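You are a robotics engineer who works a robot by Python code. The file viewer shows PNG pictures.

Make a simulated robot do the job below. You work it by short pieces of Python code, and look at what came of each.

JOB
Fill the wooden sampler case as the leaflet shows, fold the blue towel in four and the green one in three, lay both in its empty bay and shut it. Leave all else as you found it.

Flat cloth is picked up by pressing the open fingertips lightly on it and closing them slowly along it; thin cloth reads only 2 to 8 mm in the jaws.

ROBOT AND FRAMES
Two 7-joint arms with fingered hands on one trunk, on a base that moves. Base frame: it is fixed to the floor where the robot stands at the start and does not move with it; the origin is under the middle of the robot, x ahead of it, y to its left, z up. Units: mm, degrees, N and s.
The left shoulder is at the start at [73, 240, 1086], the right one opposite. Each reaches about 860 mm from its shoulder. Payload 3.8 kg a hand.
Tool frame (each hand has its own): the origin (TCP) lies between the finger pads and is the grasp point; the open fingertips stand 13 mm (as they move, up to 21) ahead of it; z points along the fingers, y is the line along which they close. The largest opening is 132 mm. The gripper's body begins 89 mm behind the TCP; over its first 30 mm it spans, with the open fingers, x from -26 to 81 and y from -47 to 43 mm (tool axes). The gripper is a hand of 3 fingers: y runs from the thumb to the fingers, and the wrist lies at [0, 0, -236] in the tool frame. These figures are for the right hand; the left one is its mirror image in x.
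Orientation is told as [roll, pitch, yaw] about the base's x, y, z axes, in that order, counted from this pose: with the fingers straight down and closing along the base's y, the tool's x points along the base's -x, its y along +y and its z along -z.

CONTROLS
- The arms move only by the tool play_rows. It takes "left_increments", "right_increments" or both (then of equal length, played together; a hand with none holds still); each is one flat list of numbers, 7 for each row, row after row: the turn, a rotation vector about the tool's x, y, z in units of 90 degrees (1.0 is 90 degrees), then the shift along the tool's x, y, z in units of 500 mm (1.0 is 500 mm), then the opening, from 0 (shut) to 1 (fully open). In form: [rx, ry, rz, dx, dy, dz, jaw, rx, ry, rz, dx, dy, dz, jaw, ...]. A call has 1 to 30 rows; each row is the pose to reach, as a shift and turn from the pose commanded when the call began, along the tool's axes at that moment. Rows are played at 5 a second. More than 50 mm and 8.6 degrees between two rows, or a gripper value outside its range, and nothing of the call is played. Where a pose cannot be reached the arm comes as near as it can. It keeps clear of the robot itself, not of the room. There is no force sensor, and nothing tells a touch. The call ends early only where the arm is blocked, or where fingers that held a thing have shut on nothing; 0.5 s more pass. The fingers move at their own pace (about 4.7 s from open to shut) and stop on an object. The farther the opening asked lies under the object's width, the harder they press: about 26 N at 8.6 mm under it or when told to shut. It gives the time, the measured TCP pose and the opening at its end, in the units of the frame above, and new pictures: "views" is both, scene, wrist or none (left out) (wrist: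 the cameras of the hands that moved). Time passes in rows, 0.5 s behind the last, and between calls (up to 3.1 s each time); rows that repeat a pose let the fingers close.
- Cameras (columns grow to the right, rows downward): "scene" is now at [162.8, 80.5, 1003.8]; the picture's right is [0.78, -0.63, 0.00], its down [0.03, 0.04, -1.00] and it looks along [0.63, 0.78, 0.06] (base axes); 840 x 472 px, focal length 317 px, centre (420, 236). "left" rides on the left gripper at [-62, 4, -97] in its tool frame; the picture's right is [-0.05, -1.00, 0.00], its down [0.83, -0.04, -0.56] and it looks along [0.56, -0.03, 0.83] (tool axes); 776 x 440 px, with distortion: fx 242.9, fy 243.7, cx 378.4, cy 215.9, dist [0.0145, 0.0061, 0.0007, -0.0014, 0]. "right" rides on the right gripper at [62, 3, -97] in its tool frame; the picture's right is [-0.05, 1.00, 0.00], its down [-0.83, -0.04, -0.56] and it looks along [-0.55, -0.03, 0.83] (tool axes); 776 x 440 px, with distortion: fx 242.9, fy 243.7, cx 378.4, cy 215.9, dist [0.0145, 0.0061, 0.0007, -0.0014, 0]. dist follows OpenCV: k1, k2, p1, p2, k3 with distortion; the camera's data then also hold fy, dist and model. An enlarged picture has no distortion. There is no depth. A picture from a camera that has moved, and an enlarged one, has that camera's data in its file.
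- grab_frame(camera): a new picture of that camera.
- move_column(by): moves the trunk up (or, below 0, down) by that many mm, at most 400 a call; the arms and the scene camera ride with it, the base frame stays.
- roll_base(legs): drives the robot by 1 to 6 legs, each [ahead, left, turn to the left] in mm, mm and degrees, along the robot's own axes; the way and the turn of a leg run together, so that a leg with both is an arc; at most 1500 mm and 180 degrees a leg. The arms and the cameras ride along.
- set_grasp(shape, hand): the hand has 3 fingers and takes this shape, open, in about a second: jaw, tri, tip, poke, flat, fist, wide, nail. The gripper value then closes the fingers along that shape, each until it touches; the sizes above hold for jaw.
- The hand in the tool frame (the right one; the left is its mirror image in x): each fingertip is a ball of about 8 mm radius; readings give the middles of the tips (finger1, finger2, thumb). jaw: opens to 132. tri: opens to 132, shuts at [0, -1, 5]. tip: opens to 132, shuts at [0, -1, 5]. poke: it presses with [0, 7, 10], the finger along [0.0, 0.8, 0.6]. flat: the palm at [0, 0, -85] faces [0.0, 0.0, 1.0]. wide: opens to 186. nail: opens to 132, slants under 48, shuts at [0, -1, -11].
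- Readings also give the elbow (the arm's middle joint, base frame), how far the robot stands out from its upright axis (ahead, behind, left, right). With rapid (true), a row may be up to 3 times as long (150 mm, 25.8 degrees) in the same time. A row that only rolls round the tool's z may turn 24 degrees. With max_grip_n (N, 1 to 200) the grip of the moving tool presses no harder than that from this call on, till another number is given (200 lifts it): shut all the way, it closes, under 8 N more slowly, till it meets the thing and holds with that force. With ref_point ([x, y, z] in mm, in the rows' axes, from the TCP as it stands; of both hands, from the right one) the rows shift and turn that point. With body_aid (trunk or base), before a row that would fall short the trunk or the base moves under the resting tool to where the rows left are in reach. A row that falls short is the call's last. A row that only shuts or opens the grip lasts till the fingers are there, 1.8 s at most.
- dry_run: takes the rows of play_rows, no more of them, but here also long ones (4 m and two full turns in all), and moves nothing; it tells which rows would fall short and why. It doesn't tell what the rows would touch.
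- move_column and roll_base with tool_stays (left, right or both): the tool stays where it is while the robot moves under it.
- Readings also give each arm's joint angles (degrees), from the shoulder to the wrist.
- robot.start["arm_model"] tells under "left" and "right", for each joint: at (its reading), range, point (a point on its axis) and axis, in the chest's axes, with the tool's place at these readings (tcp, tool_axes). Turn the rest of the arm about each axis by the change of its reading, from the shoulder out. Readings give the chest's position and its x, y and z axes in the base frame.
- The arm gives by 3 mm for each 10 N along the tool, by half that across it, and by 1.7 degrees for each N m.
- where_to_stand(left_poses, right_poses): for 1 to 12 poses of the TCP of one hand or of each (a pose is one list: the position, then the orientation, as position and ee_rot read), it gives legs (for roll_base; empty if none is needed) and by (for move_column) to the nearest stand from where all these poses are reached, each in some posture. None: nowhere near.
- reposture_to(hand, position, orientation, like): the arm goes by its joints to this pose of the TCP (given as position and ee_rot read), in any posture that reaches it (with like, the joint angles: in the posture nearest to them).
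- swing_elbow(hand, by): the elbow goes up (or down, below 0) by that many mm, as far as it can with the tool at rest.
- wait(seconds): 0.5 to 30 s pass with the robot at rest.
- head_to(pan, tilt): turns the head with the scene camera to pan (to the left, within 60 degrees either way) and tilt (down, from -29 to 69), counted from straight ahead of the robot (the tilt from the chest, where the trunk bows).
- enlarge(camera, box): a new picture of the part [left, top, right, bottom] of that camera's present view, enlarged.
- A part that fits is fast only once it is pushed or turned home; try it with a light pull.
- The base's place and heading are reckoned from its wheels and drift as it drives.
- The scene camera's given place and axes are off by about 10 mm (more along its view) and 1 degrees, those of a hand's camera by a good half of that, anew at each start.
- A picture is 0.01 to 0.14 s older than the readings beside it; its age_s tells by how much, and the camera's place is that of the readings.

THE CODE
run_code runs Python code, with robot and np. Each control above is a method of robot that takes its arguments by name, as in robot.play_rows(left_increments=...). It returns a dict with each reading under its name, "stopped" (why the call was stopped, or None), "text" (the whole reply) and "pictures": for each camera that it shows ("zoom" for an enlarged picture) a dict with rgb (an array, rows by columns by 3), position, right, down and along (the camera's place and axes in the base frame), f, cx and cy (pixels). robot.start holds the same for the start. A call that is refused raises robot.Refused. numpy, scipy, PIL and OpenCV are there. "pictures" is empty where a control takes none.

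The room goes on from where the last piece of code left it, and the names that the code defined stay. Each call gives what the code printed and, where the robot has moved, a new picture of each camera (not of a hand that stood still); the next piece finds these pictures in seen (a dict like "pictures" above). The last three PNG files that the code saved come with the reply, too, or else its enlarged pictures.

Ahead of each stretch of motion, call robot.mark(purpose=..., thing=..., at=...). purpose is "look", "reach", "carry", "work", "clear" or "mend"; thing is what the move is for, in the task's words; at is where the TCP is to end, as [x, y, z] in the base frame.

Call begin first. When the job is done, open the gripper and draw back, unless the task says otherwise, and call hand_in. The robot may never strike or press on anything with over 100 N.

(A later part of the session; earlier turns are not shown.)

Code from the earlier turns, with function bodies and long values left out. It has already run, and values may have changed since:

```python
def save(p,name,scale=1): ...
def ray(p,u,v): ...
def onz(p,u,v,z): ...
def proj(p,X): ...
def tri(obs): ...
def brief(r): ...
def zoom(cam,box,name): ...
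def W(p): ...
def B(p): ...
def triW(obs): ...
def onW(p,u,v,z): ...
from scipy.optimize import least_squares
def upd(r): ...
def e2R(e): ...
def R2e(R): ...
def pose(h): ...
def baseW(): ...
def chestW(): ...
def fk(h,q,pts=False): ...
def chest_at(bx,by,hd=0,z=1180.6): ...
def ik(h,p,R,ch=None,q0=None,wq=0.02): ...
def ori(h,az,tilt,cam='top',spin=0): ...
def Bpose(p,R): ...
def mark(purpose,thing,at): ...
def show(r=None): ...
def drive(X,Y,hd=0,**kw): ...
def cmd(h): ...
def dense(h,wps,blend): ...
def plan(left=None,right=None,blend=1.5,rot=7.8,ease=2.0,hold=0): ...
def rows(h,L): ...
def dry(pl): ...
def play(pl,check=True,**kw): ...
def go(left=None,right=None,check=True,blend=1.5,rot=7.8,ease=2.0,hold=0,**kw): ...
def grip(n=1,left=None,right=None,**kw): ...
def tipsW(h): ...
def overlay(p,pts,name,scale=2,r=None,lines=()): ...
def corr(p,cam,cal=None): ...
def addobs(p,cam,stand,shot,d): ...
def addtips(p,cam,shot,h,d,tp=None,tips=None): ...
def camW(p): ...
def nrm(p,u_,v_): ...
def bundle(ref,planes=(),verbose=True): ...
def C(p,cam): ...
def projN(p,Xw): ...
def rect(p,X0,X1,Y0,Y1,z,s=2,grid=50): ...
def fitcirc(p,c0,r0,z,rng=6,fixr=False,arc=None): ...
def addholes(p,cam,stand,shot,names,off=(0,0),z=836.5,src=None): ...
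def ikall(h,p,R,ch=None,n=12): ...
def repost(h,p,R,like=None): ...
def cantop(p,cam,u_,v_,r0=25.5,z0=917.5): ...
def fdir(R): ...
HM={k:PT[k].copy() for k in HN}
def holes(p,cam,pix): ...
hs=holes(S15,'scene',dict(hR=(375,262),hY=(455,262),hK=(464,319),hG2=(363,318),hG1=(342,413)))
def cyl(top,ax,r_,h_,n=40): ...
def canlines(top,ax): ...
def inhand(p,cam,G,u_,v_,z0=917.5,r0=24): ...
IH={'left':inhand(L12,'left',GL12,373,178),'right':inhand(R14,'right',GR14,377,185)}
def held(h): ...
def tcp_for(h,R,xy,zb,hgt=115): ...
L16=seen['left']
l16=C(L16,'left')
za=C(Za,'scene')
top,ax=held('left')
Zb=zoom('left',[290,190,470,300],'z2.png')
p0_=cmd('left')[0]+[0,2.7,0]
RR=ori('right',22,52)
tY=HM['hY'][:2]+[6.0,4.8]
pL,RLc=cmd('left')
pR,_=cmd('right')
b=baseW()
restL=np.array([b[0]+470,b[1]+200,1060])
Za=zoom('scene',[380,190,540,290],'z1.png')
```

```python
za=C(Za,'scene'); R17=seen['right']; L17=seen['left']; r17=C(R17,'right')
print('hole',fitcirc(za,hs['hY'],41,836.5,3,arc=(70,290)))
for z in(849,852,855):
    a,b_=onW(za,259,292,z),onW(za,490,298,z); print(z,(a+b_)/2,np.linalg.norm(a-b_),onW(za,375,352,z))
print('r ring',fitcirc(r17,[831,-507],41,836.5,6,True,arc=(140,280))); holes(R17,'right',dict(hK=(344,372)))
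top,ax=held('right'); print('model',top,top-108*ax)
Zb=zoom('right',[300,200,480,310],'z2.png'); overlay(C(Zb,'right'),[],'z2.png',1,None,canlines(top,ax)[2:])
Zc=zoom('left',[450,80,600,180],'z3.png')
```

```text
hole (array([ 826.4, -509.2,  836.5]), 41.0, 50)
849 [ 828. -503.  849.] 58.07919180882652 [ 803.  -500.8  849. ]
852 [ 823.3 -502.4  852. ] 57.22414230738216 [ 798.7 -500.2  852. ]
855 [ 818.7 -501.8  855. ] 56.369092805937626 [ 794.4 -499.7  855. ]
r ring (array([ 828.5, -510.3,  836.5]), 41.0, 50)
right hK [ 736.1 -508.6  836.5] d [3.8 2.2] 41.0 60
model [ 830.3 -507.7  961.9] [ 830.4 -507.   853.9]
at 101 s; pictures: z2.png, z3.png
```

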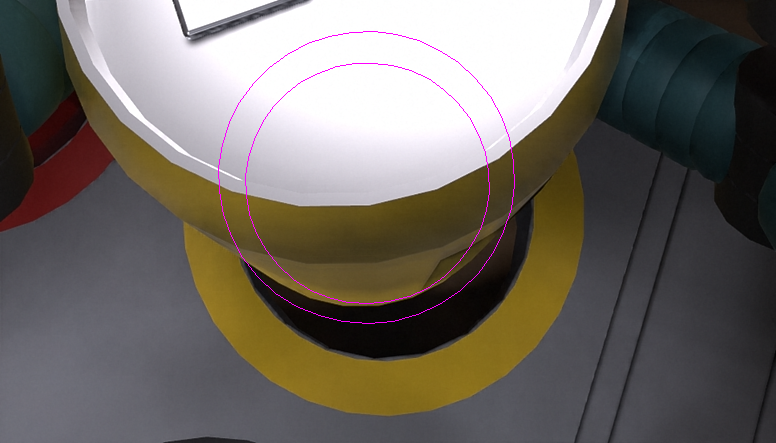

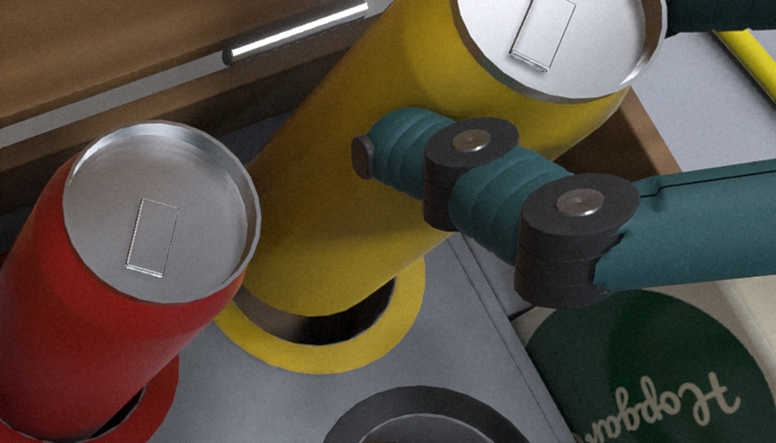

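```python
p0_=cmd('right')[0]+[-4.5,-6,0]
r=go(right=[(p0_+[0,0,-1],None,None,5),(p0_+[0,0,-34],None,None,9)],blend=0.3,ease=1)
Za=zoom('scene',[320,160,540,290],'z1.png')
```

```text
7 rows: every row is in reach
left [ 752.1 -267.5 1060.4] z [0.64, -0.3, -0.71] y [0.42, 0.91, 0.0] w 80.9 q [56, 78, -34, 133, -115, 66, -45] elb [ 454.9   57.7 1173. ]
right [ 826.5 -512.4  907.2] z [0.73, 0.3, -0.61] y [0.37, -0.93, -0.0] w 51.2 q [57, 43, -59, 114, 19, -65, 152] elb [ 553.8 -864.3 1040. ]
base [ 282.5 -467.5    0.8] chest [ 269.1 -469.6 1181.4] t 102.4
at 102 s; pictures: scene, right, z1.png
```

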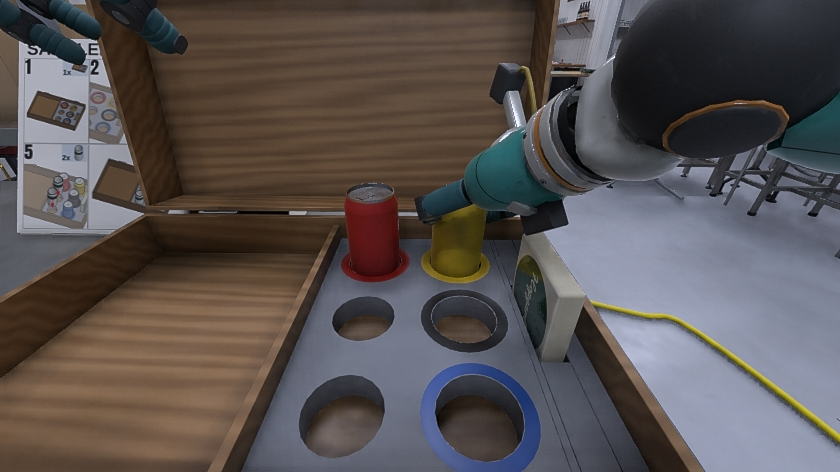

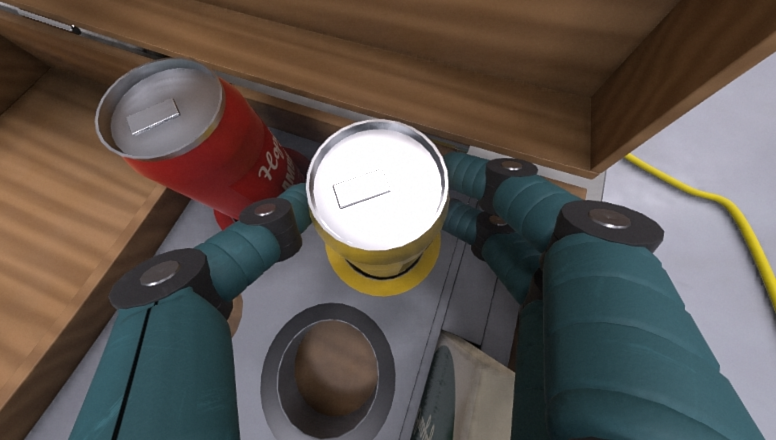

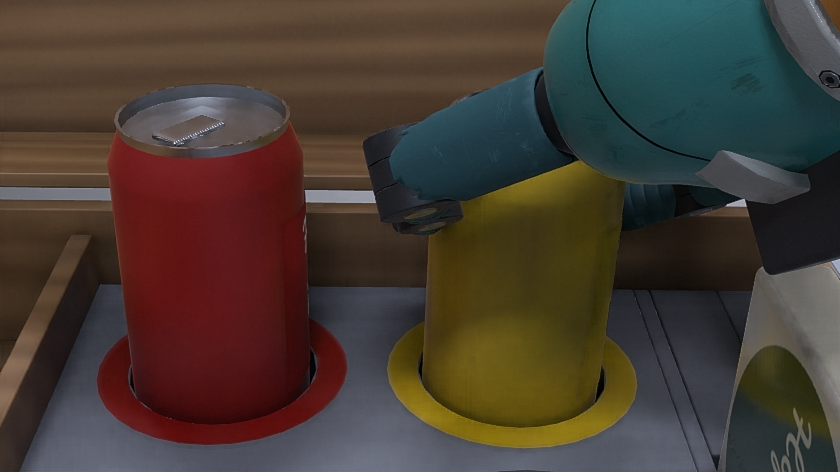

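```python
mark('clear','the yellow can',[620,-660,1010])
r=grip(1,right=70)
pR,RRc=cmd('right'); b=baseW()
RR=ori('right',70,30); RL=ori('left',-5,45)
r=go(right=[(pR-40*RRc[:,2]+[0,0,22],None,72,22),([730,-590,1020],ori('right',40,43),80,35),([b[0]+345,b[1]-215,1010],RR,84,35)],
     left=[(None,None,82),(None,None,82),([b[0]+500,b[1]+215,1060],RL,84)])
if r and not r.get('stopped'):
    mark('reach','the black and blue cans',[617,43,897])
    r=drive(292,215); show(r)
```

```text
{'right': (69.0, [[12.4, 43.3, 4.9], [-11.5, 41.8, 4.3], [0.0, -44.4, 5.3]])}
13 rows: every row is in reach
left [ 782.  -252.5 1060.2] z [0.7, -0.06, -0.71] y [0.09, 1.0, 0.0] w 81.8 q [62, 70, -39, 131, -128, 84, -26] elb [ 499.2   28.8 1156.9]
right [ 627.7 -683.1 1010.9] z [0.17, 0.47, -0.87] y [0.94, -0.34, 0.0] w 81.5 q [54, 98, -43, 135, 108, -55, 71] elb [  390.7 -1017.   1244.9]
base [ 282.5 -467.5    0.8] chest [ 269.5 -469.5 1181.2] t 106.6
left [ 784.2  444.4 1059.8] z [0.71, -0.05, -0.71] y [0.07, 1.0, 0.0] w 81.8 q [62, 70, -39, 131, -128, 84, -26] elb [ 496.4  720.7 1157. ]
right [ 636.7   11.5 1010.5] z [0.16, 0.47, -0.87] y [0.95, -0.33, 0.0] w 81.5 q [54, 98, -43, 135, 108, -55, 71] elb [ 405.9 -326.2 1245.1]
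base [289.3 213.7   1.4] chest [ 274.7  218.4 1181. ] t 112.9
at 113 s; pictures: scene, right, left
```

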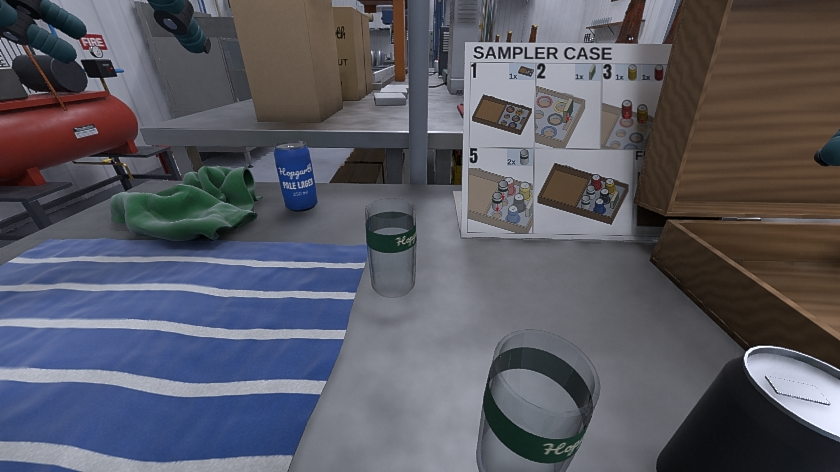

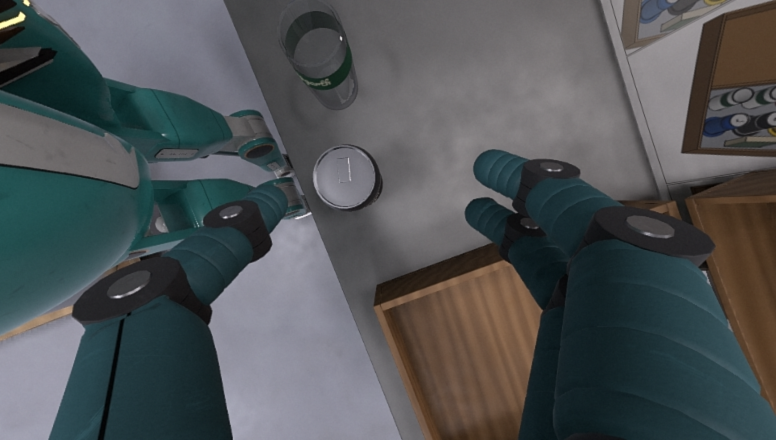

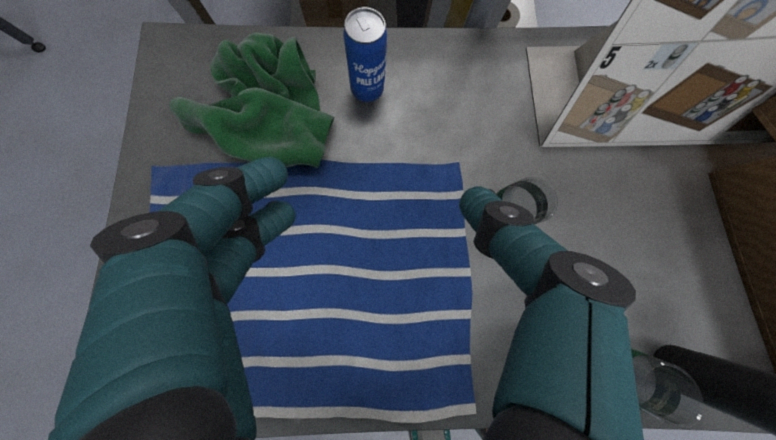

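```python
S18=seen['scene'];R18=seen['right'];L18=seen['left']
cK=cantop(R18,'right',344,177,25); cB=cantop(L18,'left',365,25,25.5); print(onW(C(L18,'left'),367,88,803))
gR=np.array([cK[0],cK[1],897.])-2.5*fdir(RR); gL=np.array([cB[0],cB[1],895.])-3.5*fdir(RL)
r=go(right=[(gR-85*RR[:,2]+[0,0,12],RR,82),(gR-45*RR[:,2]+[0,0,5],RR,80,30),(gR,RR,76,18)],
     left=[(gL-150*RL[:,2]+[0,0,15],RL,82),(gL-45*RL[:,2]+[0,0,5],RL,80,30),(gL,RL,76,18)])
```

```text
top [615.2  40.8 917.5] r 25.5 n 56
top [1051.4  443.2  917.5] r 26.0 n 72
[1053.   442.8  803. ]
13 rows: every row is in reach
left [1047.6  443.6  895.2] z [0.71, -0.06, -0.7] y [0.09, 1.0, -0.0] w 75.9 q [71, 34, -52, 51, -132, 45, -61] elb [ 599.8  558.7 1088.9]
right [614.6  38.8 896.5] z [0.17, 0.47, -0.87] y [0.94, -0.35, 0.0] w 76.6 q [43, 87, -52, 139, 78, -48, 85] elb [ 430.  -324.7 1171. ]
base [289.3 213.7   1.4] chest [ 274.7  218.7 1181. ] t 115.9
at 116 s; pictures: scene, right, left
```

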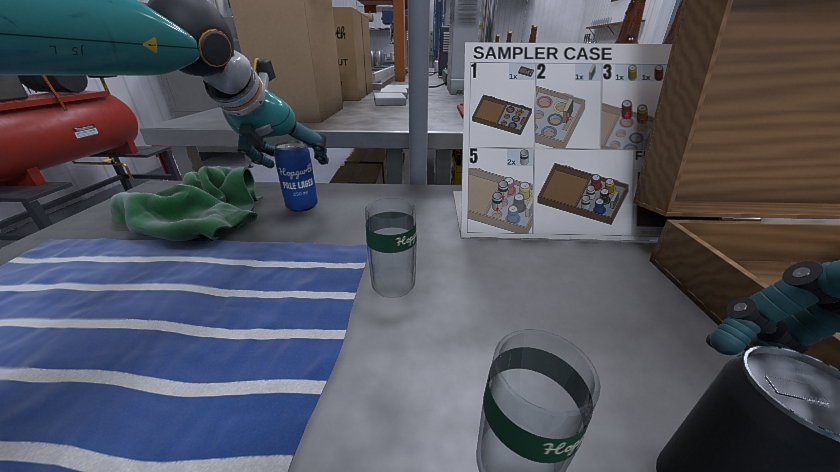

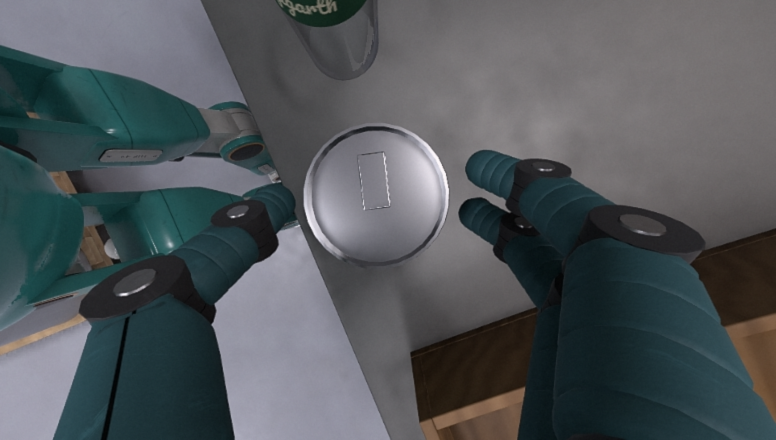

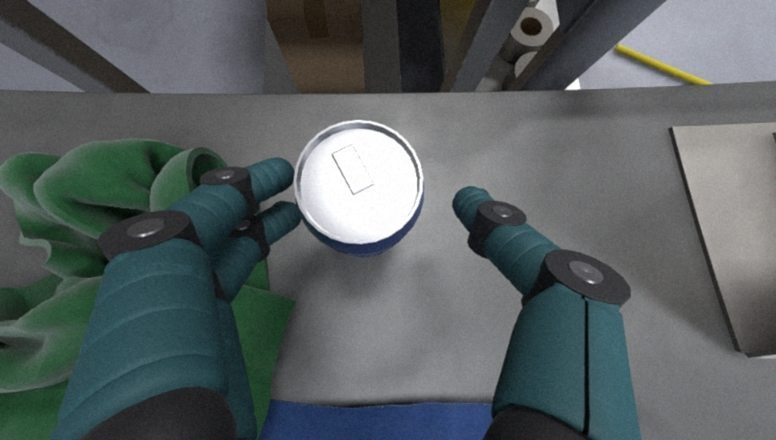

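```python
cK=cantop(seen['right'],'right',376,194,25); cB=cantop(seen['left'],'left',358,182,25)
gL=np.array([cB[0],cB[1],895.])-4*fdir(RL); gR=np.array([cK[0],cK[1],897.])-2.5*fdir(RR); print(gL,gR)
r=go(left=[(gL,RL,68,4)],right=[(gR,RR,68,4)],ease=0)
r=grip(2,left=40,right=40,max_grip_n=22)
```

```text
top [615.8  40.3 917.5] r 25.2 n 44
top [1050.6  448.4  917.5] r 23.7 n 58
[1046.6  448.7  895. ] [614.9  38.  897. ]
2 rows: every row is in reach
left [1046.6  449.4  894.6] z [0.71, -0.06, -0.7] y [0.09, 1.0, -0.0] w 59.1 q [71, 35, -52, 51, -132, 45, -62] elb [ 598.1  563.4 1087.9]
right [615.4  38.1 896.4] z [0.17, 0.47, -0.87] y [0.94, -0.34, 0.0] w 58.1 q [43, 87, -52, 139, 78, -48, 85] elb [ 429.7 -324.6 1171.9]
base [289.3 213.7   1.4] chest [ 274.7  218.7 1181. ] t 116.7
{'left': (51.2, [[-12.1, 35.1, 4.8], [12.0, 33.3, 5.7], [-0.1, -32.8, 3.7]]), 'right': (51.2, [[12.1, 33.8, 4.9], [-11.7, 33.6, 4.6], [-0.3, -33.8, 4.1]])}
at 118 s; pictures: scene, right, left
```

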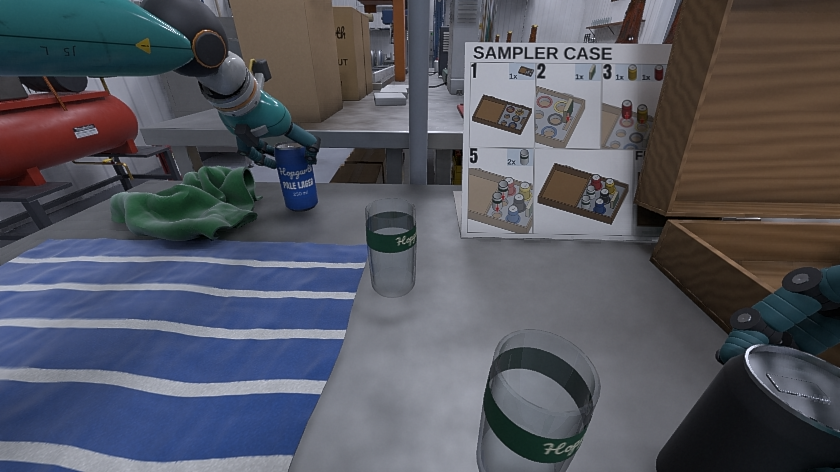

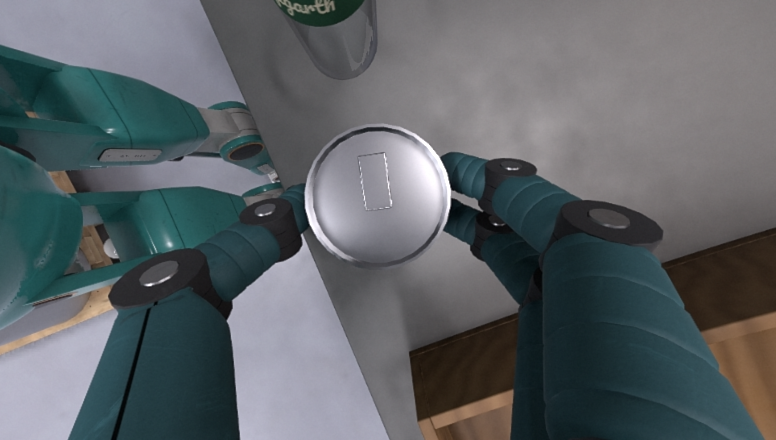

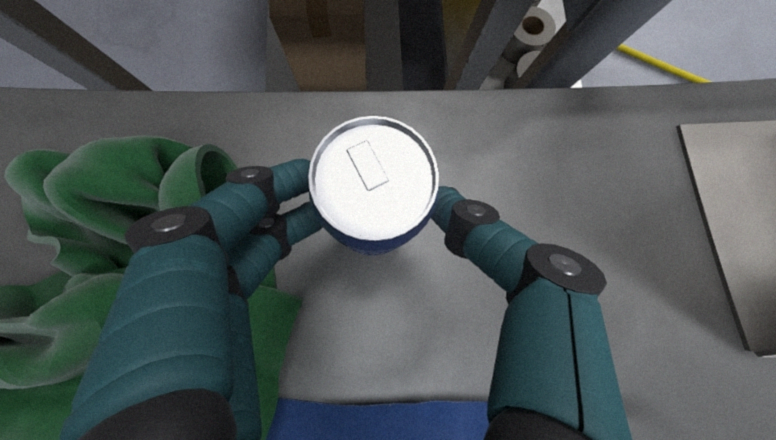

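```python
IH['left']=inhand(seen['left'],'left',pose('left'),373,178,917.5,25); IH['right']=inhand(seen['right'],'right',pose('right'),378,195,917.5,25)
b=baseW(); RR=ori('right',58,30); RL=ori('left',-70,45)
mark('carry','the black and blue cans',[732,-511,903])
r=go(left=[(gL+[-5,0,60],None,None,22),([900,430,1035],ori('left',-30,45),None,38),([b[0]+430,b[1]+170,1040],RL,None,38)],
     right=[(gR+[0,0,60],None,None,22),([660,45,1030],None,None,38),([b[0]+450,b[1]-150,1040],RR,None,38)])
if r and not r.get('stopped'):
    r=drive(275,-505); show(r)
```

```text
top [1052.6  448.1  917.5] r 25.5 n 60
top [617.   40.1 917.5] r 25.1 n 54
15 rows: every row is in reach
left [ 718.6  384.2 1040.2] z [0.24, -0.66, -0.71] y [0.94, 0.34, 0.0] w 50.8 q [52, 76, -33, 119, -75, 59, -113] elb [ 452.1  746.6 1153. ]
right [ 739.5   63.7 1039.6] z [0.27, 0.42, -0.87] y [0.85, -0.53, 0.0] w 50.8 q [70, 76, -47, 121, 94, -68, 94] elb [ 511.7 -281.2 1199.1]
base [289.3 213.7   1.4] chest [ 274.9  218.7 1180.9] t 121.2
left [ 709.  -323.6 1040. ] z [0.24, -0.66, -0.71] y [0.94, 0.33, 0.0] w 50.5 q [52, 76, -33, 119, -75, 59, -113] elb [ 445.8   40.3 1153.2]
right [ 727.2 -644.  1040. ] z [0.27, 0.42, -0.87] y [0.84, -0.54, 0.0] w 50.5 q [70, 76, -47, 121, 94, -68, 94] elb [ 495.9 -988.5 1198.9]
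base [ 277.1 -486.9    1.2] chest [ 264.2 -485.9 1181. ] t 127.8
at 128 s; pictures: scene, right, left
```

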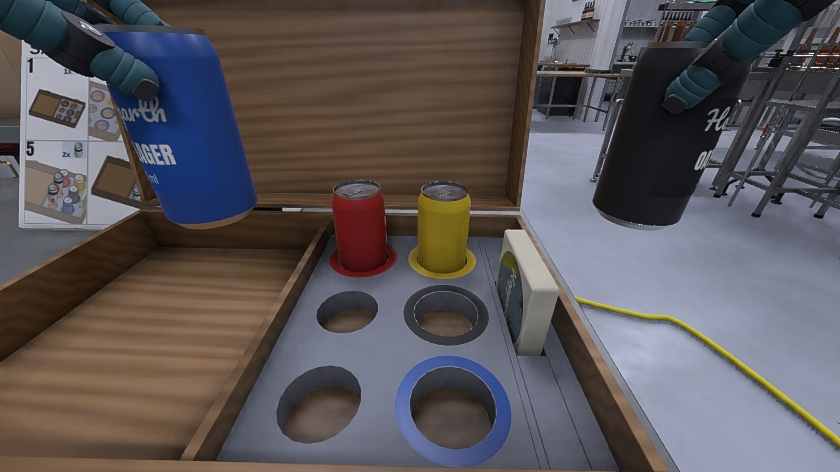

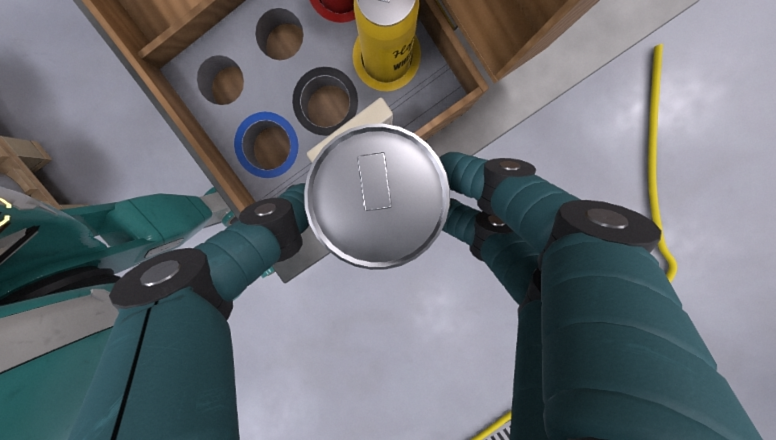

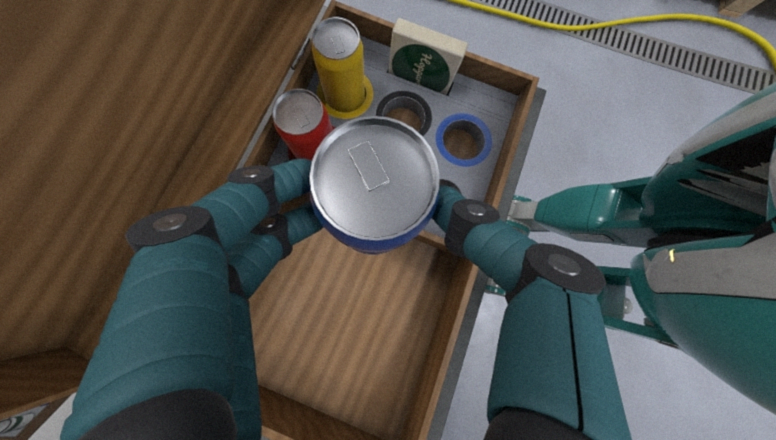

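```python
hs=holes(seen['scene'],'scene',dict(hK=(446,314),hB=(453,408),hG2=(347,311),hG1=(319,403)))
hr=holes(seen['right'],'right',dict(hB=(266,144),hG2=(279,34),hG1=(220,79),hK=(325,100))); hl=holes(seen['left'],'left',dict(hB=(463,139)))
tK=hr['hK'][:2]+[-1,-1]
mark('carry','the black can',tcp_for('right',RR,tK,809))
r=go(right=[(tcp_for('right',RR,tK,935),RR,None,35),(tcp_for('right',RR,tK,848),RR,None,20)],blend=1.0)
Za=zoom('scene',[360,240,560,360],'z1.png')
```

```text
scene hK [ 735.8 -502.3  836.5] d [3.5 8.5] 41.0 72
scene hB [ 643.  -500.6  836.5] d [2.8 9. ] 41.0 67
scene hG2 [ 736.9 -407.1  836.5] d [3.3 8.6] 29.1 72
scene hG1 [ 644.4 -405.7  836.5] d [3.3 8.7] 29.1 72
right hB [ 645.8 -501.   836.5] d [5.6 8.6] 40.9 72
right hG2 [ 739.6 -406.6  836.5] d [6.1 9.1] 29.2 72
right hG1 [ 647.3 -405.8  836.5] d [6.3 8.6] 29.1 72
right hK [ 738.2 -502.1  836.5] d [5.9 8.8] 41.0 61
left hB [ 641.  -505.2  836.5] d [0.8 4.4] 40.7 72
11 rows: every row is in reach
left [ 709.1 -323.9 1040. ] z [0.24, -0.66, -0.71] y [0.94, 0.33, 0.0] w 50.5 q [52, 76, -33, 119, -75, 59, -113] elb [ 444.5   40.5 1153. ]
right [ 735.2 -504.7  941.9] z [0.27, 0.43, -0.87] y [0.84, -0.54, -0.0] w 50.5 q [72, 50, -61, 115, 69, -67, 112] elb [ 580.9 -889.2 1127.1]
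base [ 277.2 -487.     1.2] chest [ 263.8 -486.2 1181.3] t 130.3
at 130 s; pictures: scene, right, z1.png
```

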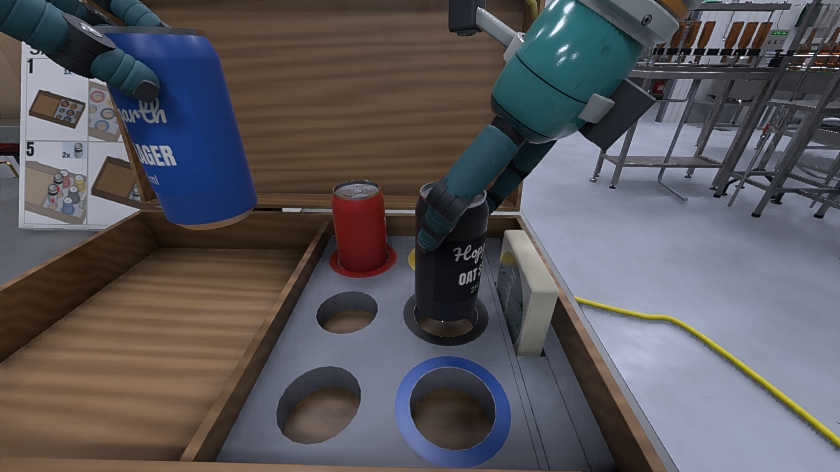

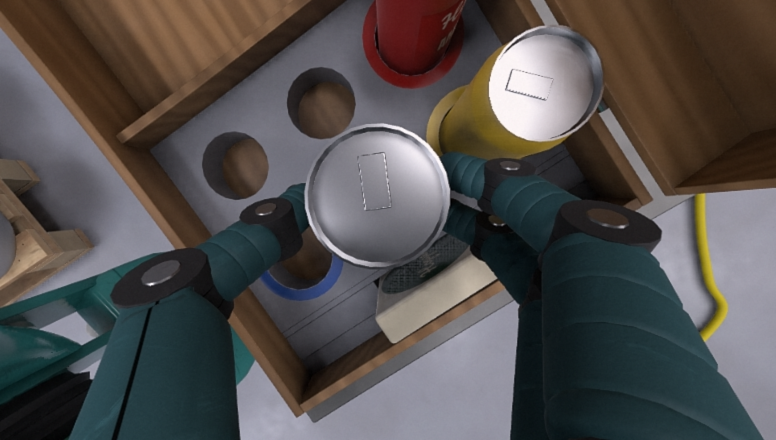

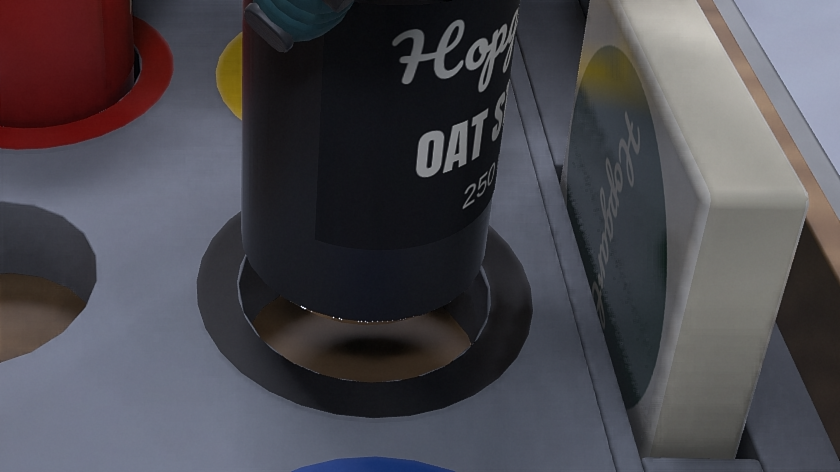

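```python
za=C(Za,'scene')
hc=fitcirc(za,hs['hK'],41,836.5,3,arc=(70,290)); print('hole',hc)
for z in(847,850,853):
    a,b_=onW(za,244,243,z),onW(za,486,247,z); print(z,(a+b_)/2,np.linalg.norm(a-b_),onW(za,368,321,z)+[28.5,0,0])
hr=holes(seen['right'],'right',dict(hG2=(321,102),hG1=(235,165)))
top,ax=held('right'); print('model',top,top-108*ax,'hole by right cam',HM['hK']+hr['hG2']-HM['hG2'])
Zc=zoom('left',[330,50,530,180],'z3.png')
```

```text
hole (array([ 735.1, -502.7,  836.5]), 40.9, 50)
847 [ 737.6 -502.9  847. ] 58.940249683861964 [ 740.8 -501.8  847. ]
850 [ 734.2 -502.5  850. ] 58.08095012879076 [ 737.7 -501.4  850. ]
853 [ 730.8 -502.1  853. ] 57.221650573719714 [ 734.7 -501.   853. ]
right hG2 [ 739.5 -407.1  836.5] d [6.  8.7] 29.3 72
right hG1 [ 647.1 -405.7  836.5] d [6.1 8.7] 29.2 72
model [ 737.  -503.2  963. ] [ 736.6 -502.5  855. ] hole by right cam [ 738.3 -502.1  836.7]
at 130 s; pictures: z3.png
```

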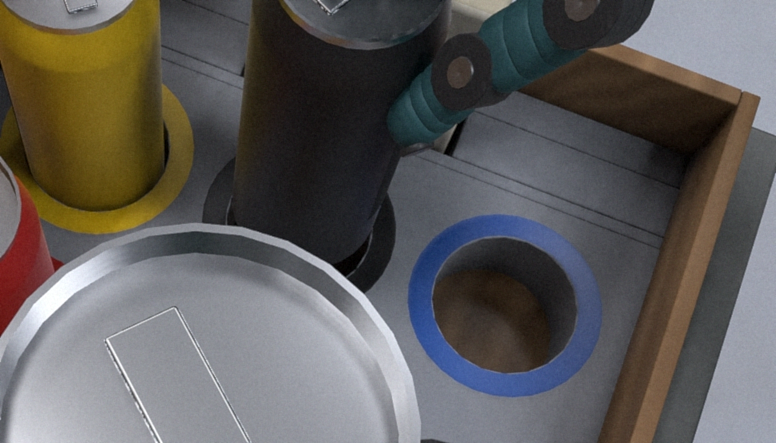

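```python
p0_=cmd('right')[0]
r=go(right=[(p0_+[0,0,-35.5],None,None,9)],ease=1)
```

```text
5 rows: every row is in reach
left [ 709.1 -323.9 1039.9] z [0.24, -0.66, -0.71] y [0.94, 0.33, 0.0] w 50.5 q [52, 76, -33, 119, -75, 59, -113] elb [ 444.5   40.5 1153. ]
right [ 736.  -504.7  906.2] z [0.26, 0.42, -0.87] y [0.84, -0.54, -0.0] w 50.5 q [68, 49, -63, 113, 65, -64, 111] elb [ 576.2 -888.1 1105.9]
base [ 277.2 -487.     1.2] chest [ 264.  -486.1 1181.3] t 131.6
at 132 s; pictures: scene, right
```

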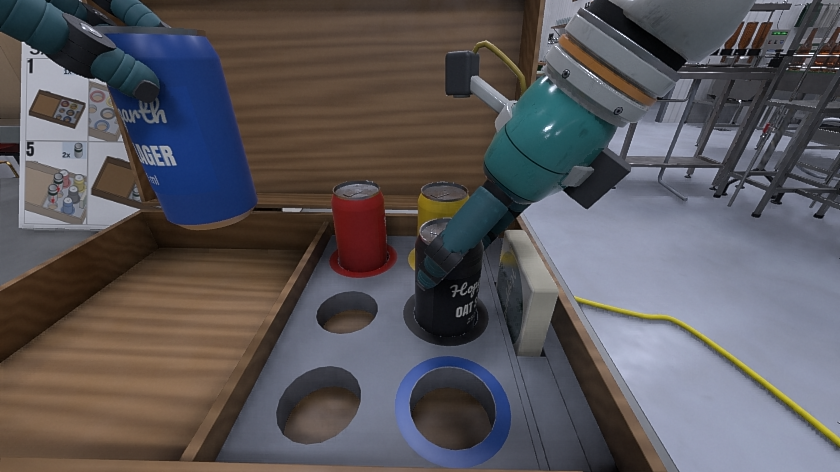

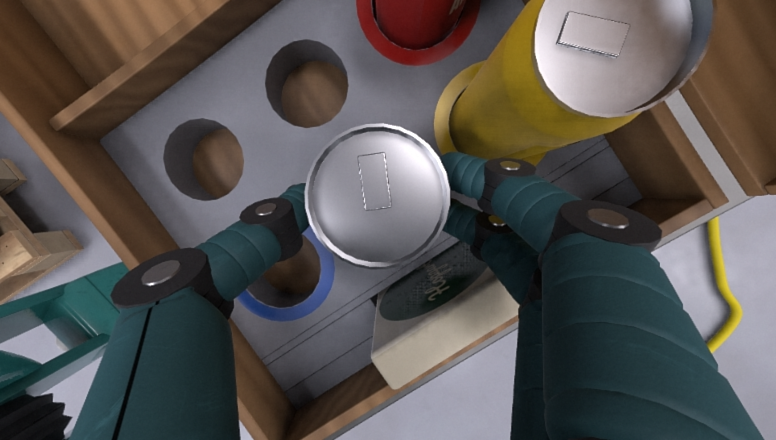

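```python
mark('clear','the black can',[680,-720,1020])
r=grip(1,right=67)
pR,RRc=cmd('right'); pL,_=cmd('left'); b=baseW(); restR=np.array([b[0]+400,b[1]-230,1020])
tB=hl['hB'][:2]+[0,0.5]
mark('carry','the blue can',tcp_for('left',RL,tB,809))
r=go(right=[(pR-40*RRc[:,2]+[0,0,15],None,68,22),(restR,ori('right',70,30),84,35),(restR,None,84),(restR,None,84)],
     left=[(pL,None,None),(pL+[-45,-40,-5],None,None,35),(tcp_for('left',RL,tB,925),RL,None,35),(tcp_for('left',RL,tB,847),RL,None,20)],blend=1.0)
Za=zoom('scene',[330,320,580,470],'z1.png')
```

```text
{'right': (66.7, [[11.5, 40.1, 5.1], [-11.5, 40.4, 5.1], [0.1, -43.0, 4.0]])}
19 rows: every row is in reach
left [ 639.6 -498.9  939. ] z [0.24, -0.66, -0.71] y [0.94, 0.34, 0.0] w 49.8 q [56, 50, -55, 131, -122, 58, -74] elb [ 524.4  -52.9 1058. ]
right [ 677.2 -717.1 1020. ] z [0.17, 0.47, -0.87] y [0.94, -0.35, -0.0] w 82.5 q [57, 93, -43, 123, 110, -61, 65] elb [  414.8 -1027.9  1228. ]
base [ 277.2 -487.     1.2] chest [ 264.2 -486.2 1181. ] t 136.9
at 137 s; pictures: scene, right, left, z1.png
```

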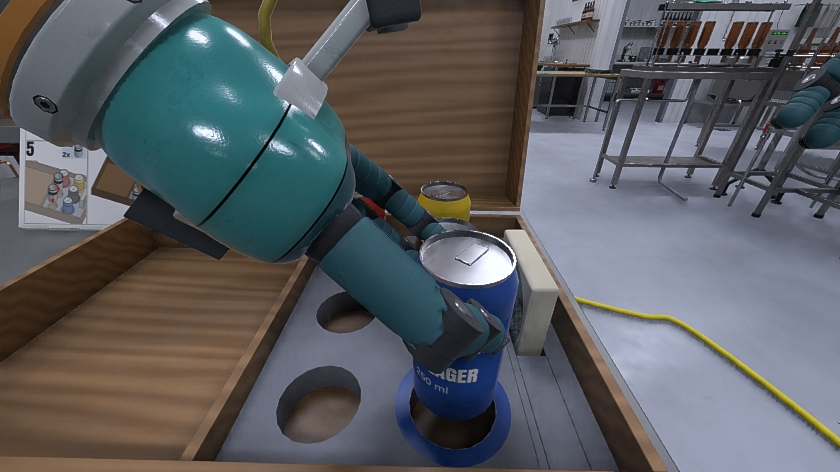

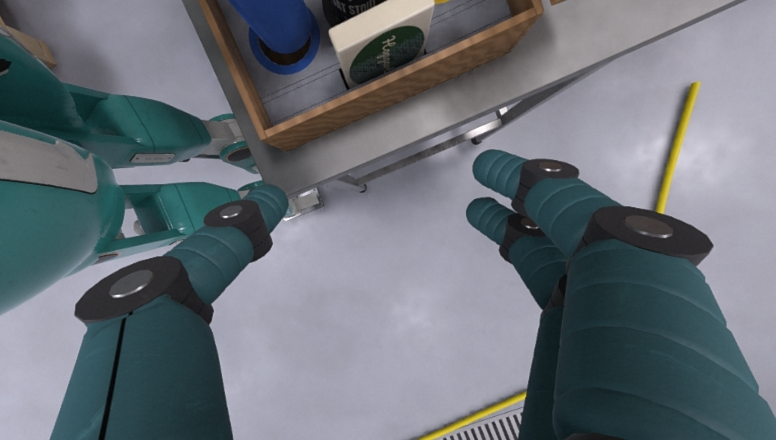

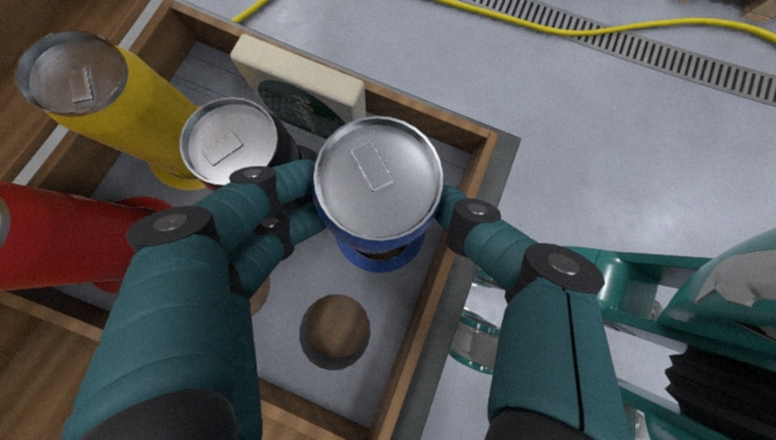

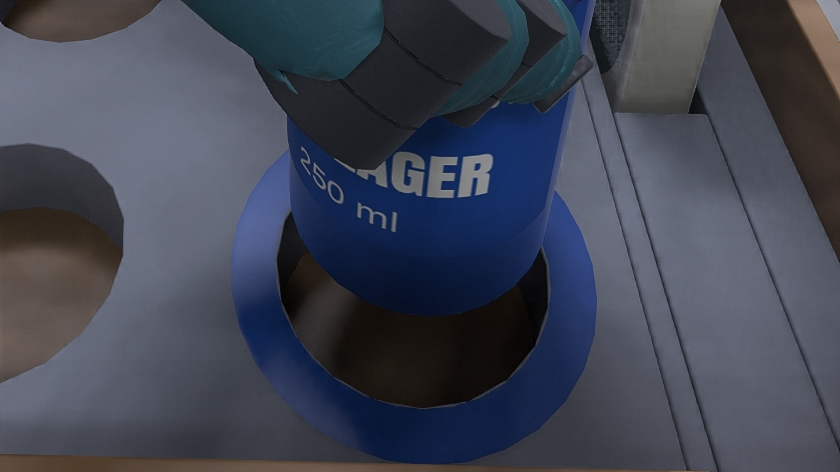

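```python
za=C(Za,'scene')
hc=fitcirc(za,hs['hB'],31,836.5,3,arc=(70,290)); print('hole',hc)
for z in(850,853,856,859):
    a,b_=onW(za,291,195,z),onW(za,549,210,z); print(z,(a+b_)/2,np.linalg.norm(a-b_),onW(za,428,316,z)+[28.5,0,0])
l_=C(seen['left'],'left'); print('left ring',fitcirc(l_,[641,-505],41,836.5,6,True,arc=(60,160))); hl2=holes(seen['left'],'left',dict(hG1=(335,331)))
top,ax=held('left'); print('model',top,top-108*ax,'now',cantop(seen['left'],'left',378,178,25.5,top[2]))
Zc=zoom('right',[220,0,350,85],'z3.png')
```

```text
hole (array([ 642.4, -500.9,  836.5]), 30.5, 47)
850 [ 647.8 -502.5  850. ] 57.83100384798529 [ 650.8 -501.8  850. ]
853 [ 645.7 -502.1  853. ] 56.973294898519 [ 649.1 -501.4  853. ]
856 [ 643.6 -501.7  856. ] 56.115585949052544 [ 647.3 -501.   856. ]
859 [ 641.5 -501.3  859. ] 55.25787699958618 [ 645.6 -500.7  859. ]
left ring (array([ 635.6, -505.2,  836.5]), 41.0, 50)
left hG1 [ 637.4 -410.2  836.5] d [-3.6  4.2] 28.9 72
top [ 640.1 -504.   962.4] r 25.4 n 67
model [ 641.2 -504.9  962.4] [ 641.3 -504.4  854.4] now [ 640.1 -504.   962.4]
at 137 s; pictures: z3.png
```

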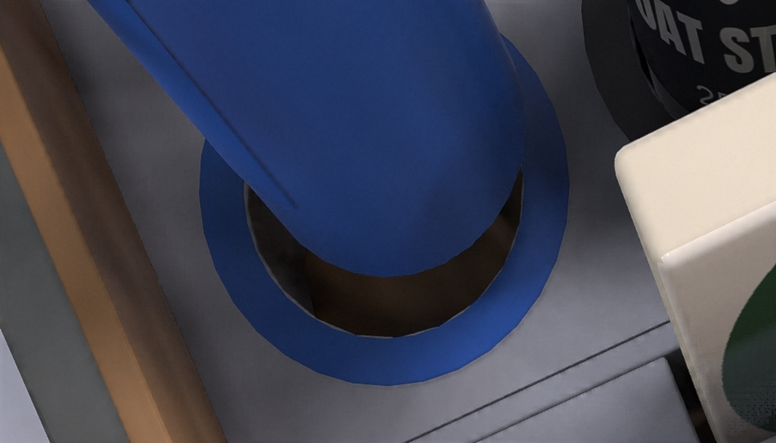

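```python
p0_=cmd('left')[0]+[-5.5,0.3,0]
r=go(left=[(p0_+[0,0,-2],None,None,5),(p0_+[0,0,-36.5],None,None,9)],blend=0.3,ease=1)
```

```text
7 rows: every row is in reach
left [ 634.2 -498.7  904.4] z [0.24, -0.67, -0.7] y [0.94, 0.34, -0.0] w 49.8 q [52, 49, -58, 130, -127, 55, -75] elb [ 510.3  -51.7 1038. ]
right [ 677.  -716.8 1020.4] z [0.17, 0.47, -0.87] y [0.94, -0.35, -0.0] w 82.5 q [57, 93, -43, 123, 110, -61, 65] elb [  414.8 -1027.9  1228. ]
base [ 277.2 -487.     1.2] chest [ 263.7 -486.1 1181.1] t 138.6
at 139 s; pictures: scene, left
```

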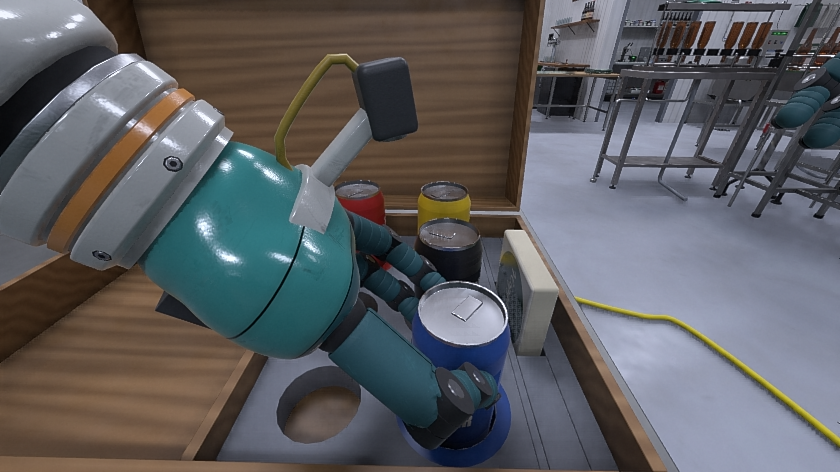

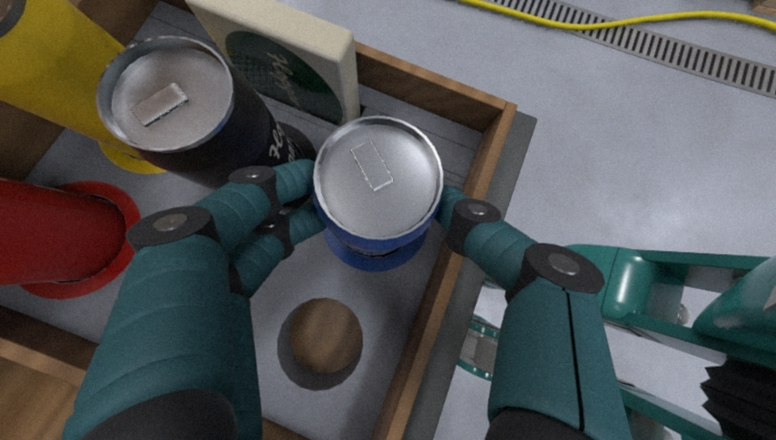

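```python
mark('clear','the blue can',[780,-450,1040])
r=grip(1,left=68)
pL,RLc=cmd('left'); b=baseW(); RL=ori('left',-45,30); RR=ori('right',50,15)
r=go(left=[(pL-45*RLc[:,2]+[0,0,18],None,70,22),([690,-420,1030],ori('left',-60,40),80,35),([b[0]+510,b[1]+30,1030],RL,88,35)],
     right=[(None,None,84),(None,None,86),([b[0]+345,b[1]-190,1020],RR,88)])
if r and not r.get('stopped'):
    mark('reach','the two glasses',[820,255,885])
    r=drive(290,320); show(r)
```

```text
{'left': (68.6, [[-11.8, 43.6, 5.8], [11.3, 41.3, 5.4], [0.3, -43.0, 4.0]])}
12 rows: every row is in reach
left [ 787.1 -457.2 1030.9] z [0.35, -0.35, -0.87] y [0.71, 0.7, 0.0] w 86.1 q [81, 46, -54, 105, -106, 78, -62] elb [ 590.7 -106.8 1163.9]
right [ 622.2 -677.1 1020.1] z [0.17, 0.2, -0.97] y [0.77, -0.64, -0.0] w 86.1 q [73, 83, -50, 138, 96, -79, 114] elb [  471.3 -1002.   1228.1]
base [ 277.2 -487.     1.2] chest [ 263.7 -486.3 1181.1] t 142.7
left [ 797.8  394.5 1030.6] z [0.35, -0.35, -0.87] y [0.71, 0.71, 0.0] w 86.1 q [81, 46, -54, 105, -107, 78, -62] elb [ 599.6  744.9 1164.1]
right [ 634.   173.4 1020. ] z [0.16, 0.2, -0.97] y [0.77, -0.64, -0.0] w 86.1 q [73, 83, -50, 138, 96, -79, 114] elb [ 484.7 -151.8 1228.1]
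base [289.3 365.    1.6] chest [ 274.6  362.3 1181.1] t 150.5
at 151 s; pictures: scene, right, left
```

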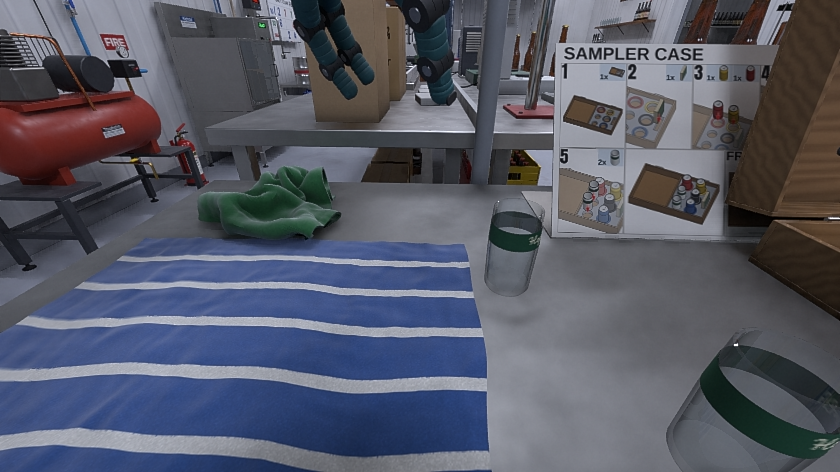

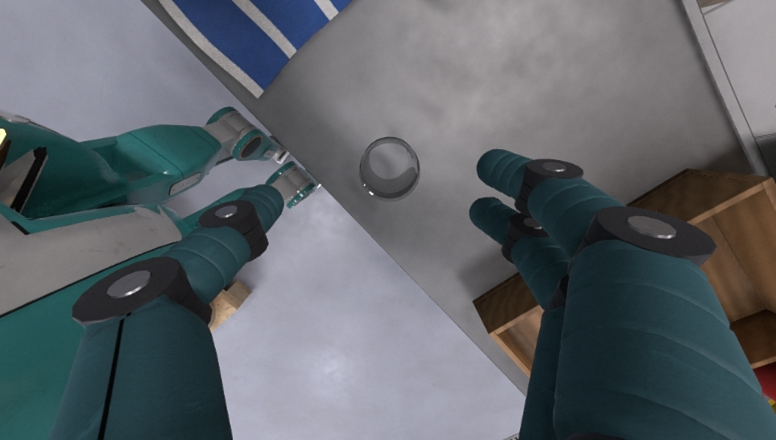

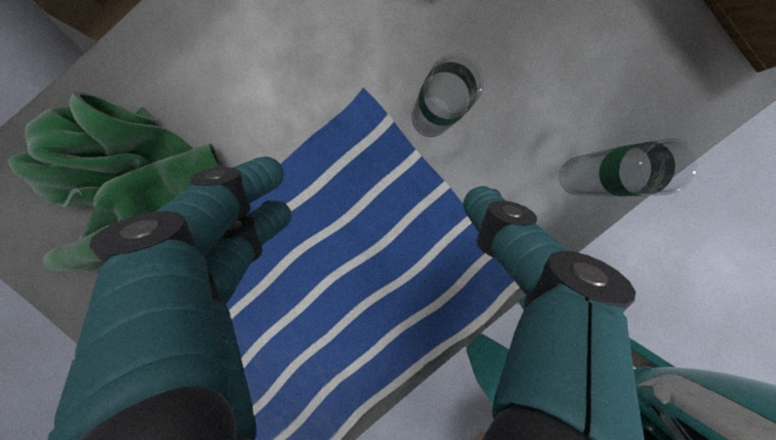

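```python
S20=seen['scene'];R20=seen['right'];L20=seen['left']
Za=zoom('scene',[440,185,600,305],'z1.png'); Zb=zoom('right',[330,125,450,210],'z2.png'); Zc=zoom('left',[380,45,520,145],'z3.png')
```

```text
at 151 s; pictures: z1.png, z2.png, z3.png
```

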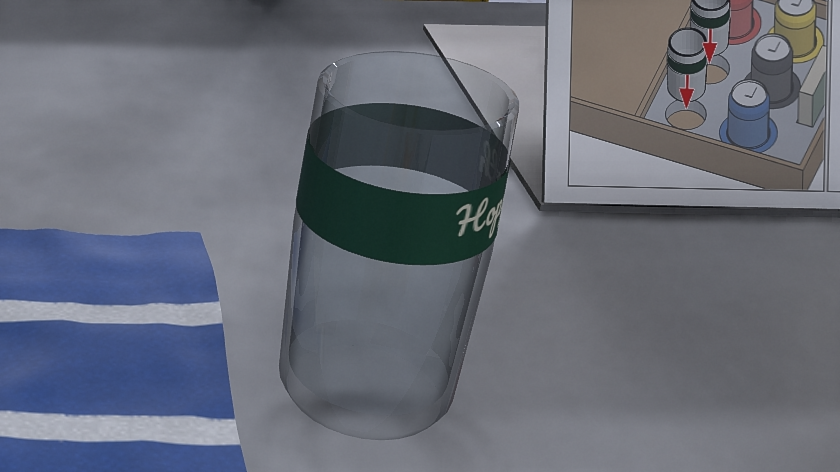

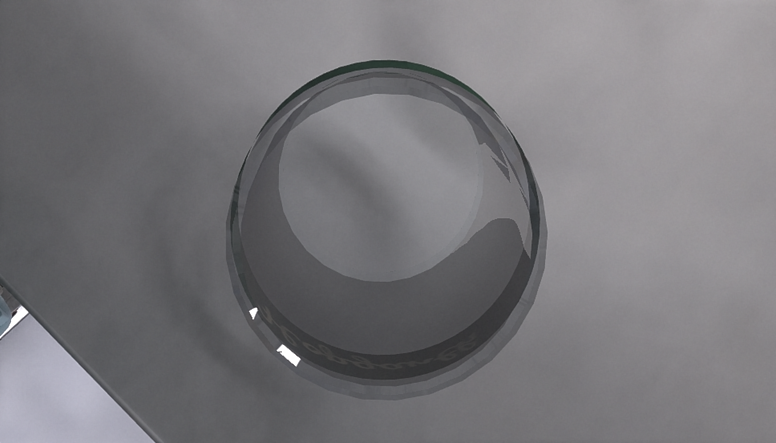

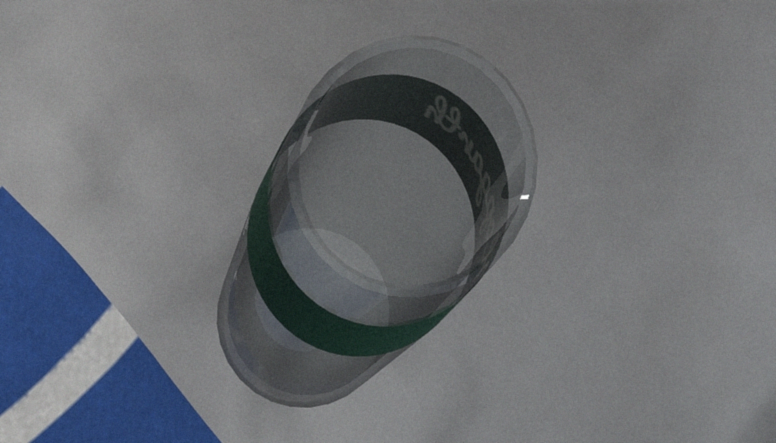

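```python
za,zb,zc=C(Za,'scene'),C(Zb,'right'),C(Zc,'left')
def circ(p,pix,z):
    P=np.array([onW(p,u_,v_,z)[:2] for u_,v_ in pix]); s=least_squares(lambda x:np.linalg.norm(P-x[:2],axis=1)-x[2],[*P.mean(0),27]); return s.x
print('bottom scene',circ(za,[(280,365),(310,417),(380,439),(435,420),(453,395)],805),'left',circ(zc,[(218,320),(240,375),(300,407),(360,390)],805))
for z in(900,905,910):
    print(z,'scene',circ(za,[(318,80),(390,51),(470,65),(519,105)],z),'left',circ(zc,[(415,36),(500,72),(537,160),(510,250),(420,297),(287,165),(330,70)],z),'right',circ(zb,[(226,235),(547,235),(388,400),(275,352),(500,355)],z))
```

```text
bottom scene [833.8 265.4  26.8] left [827.8 257.5  28.1]
900 scene [850.7 259.5  28.5] left [827.7 256.8  27.9] right [636.3 164.1  27.9]
905 scene [839.7 263.3  27.5] left [827.1 259.5  27.4] right [636.7 164.7  27.3]
910 scene [828.7 267.   26.6] left [826.5 262.2  26.8] right [637.2 165.3  26.6]
at 151 s; pictures: none, as the robot has not moved
```

```python
gL=np.array([827,259.5,888.])-2.5*fdir(RL); gR=np.array([636.8,165,890.])-1.3*fdir(RR)
r=go(right=[(gR-70*RR[:,2]+[0,0,10],RR,84),(gR-40*RR[:,2],RR,80,30),(gR,RR,76,18)],
     left=[(gL-100*RL[:,2]+[0,0,15],RL,84),(gL-45*RL[:,2]+[0,0,3],RL,80,30),(gL,RL,76,18)])
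```

```text
10 rows: every row is in reach
left [825.3 261.8 888.1] z [0.35, -0.35, -0.87] y [0.71, 0.71, 0.0] w 77.2 q [79, 21, -67, 80, -122, 64, -61] elb [ 619.   617.9 1097.2]
right [636.1 164.1 890.4] z [0.17, 0.2, -0.97] y [0.76, -0.65, -0.0] w 77.2 q [56, 78, -59, 136, 72, -69, 114] elb [ 480.5 -155.9 1161. ]
base [289.2 365.2   1.6] chest [ 274.4  362.7 1181.1] t 153.0
at 153 s; pictures: scene, right, left
```

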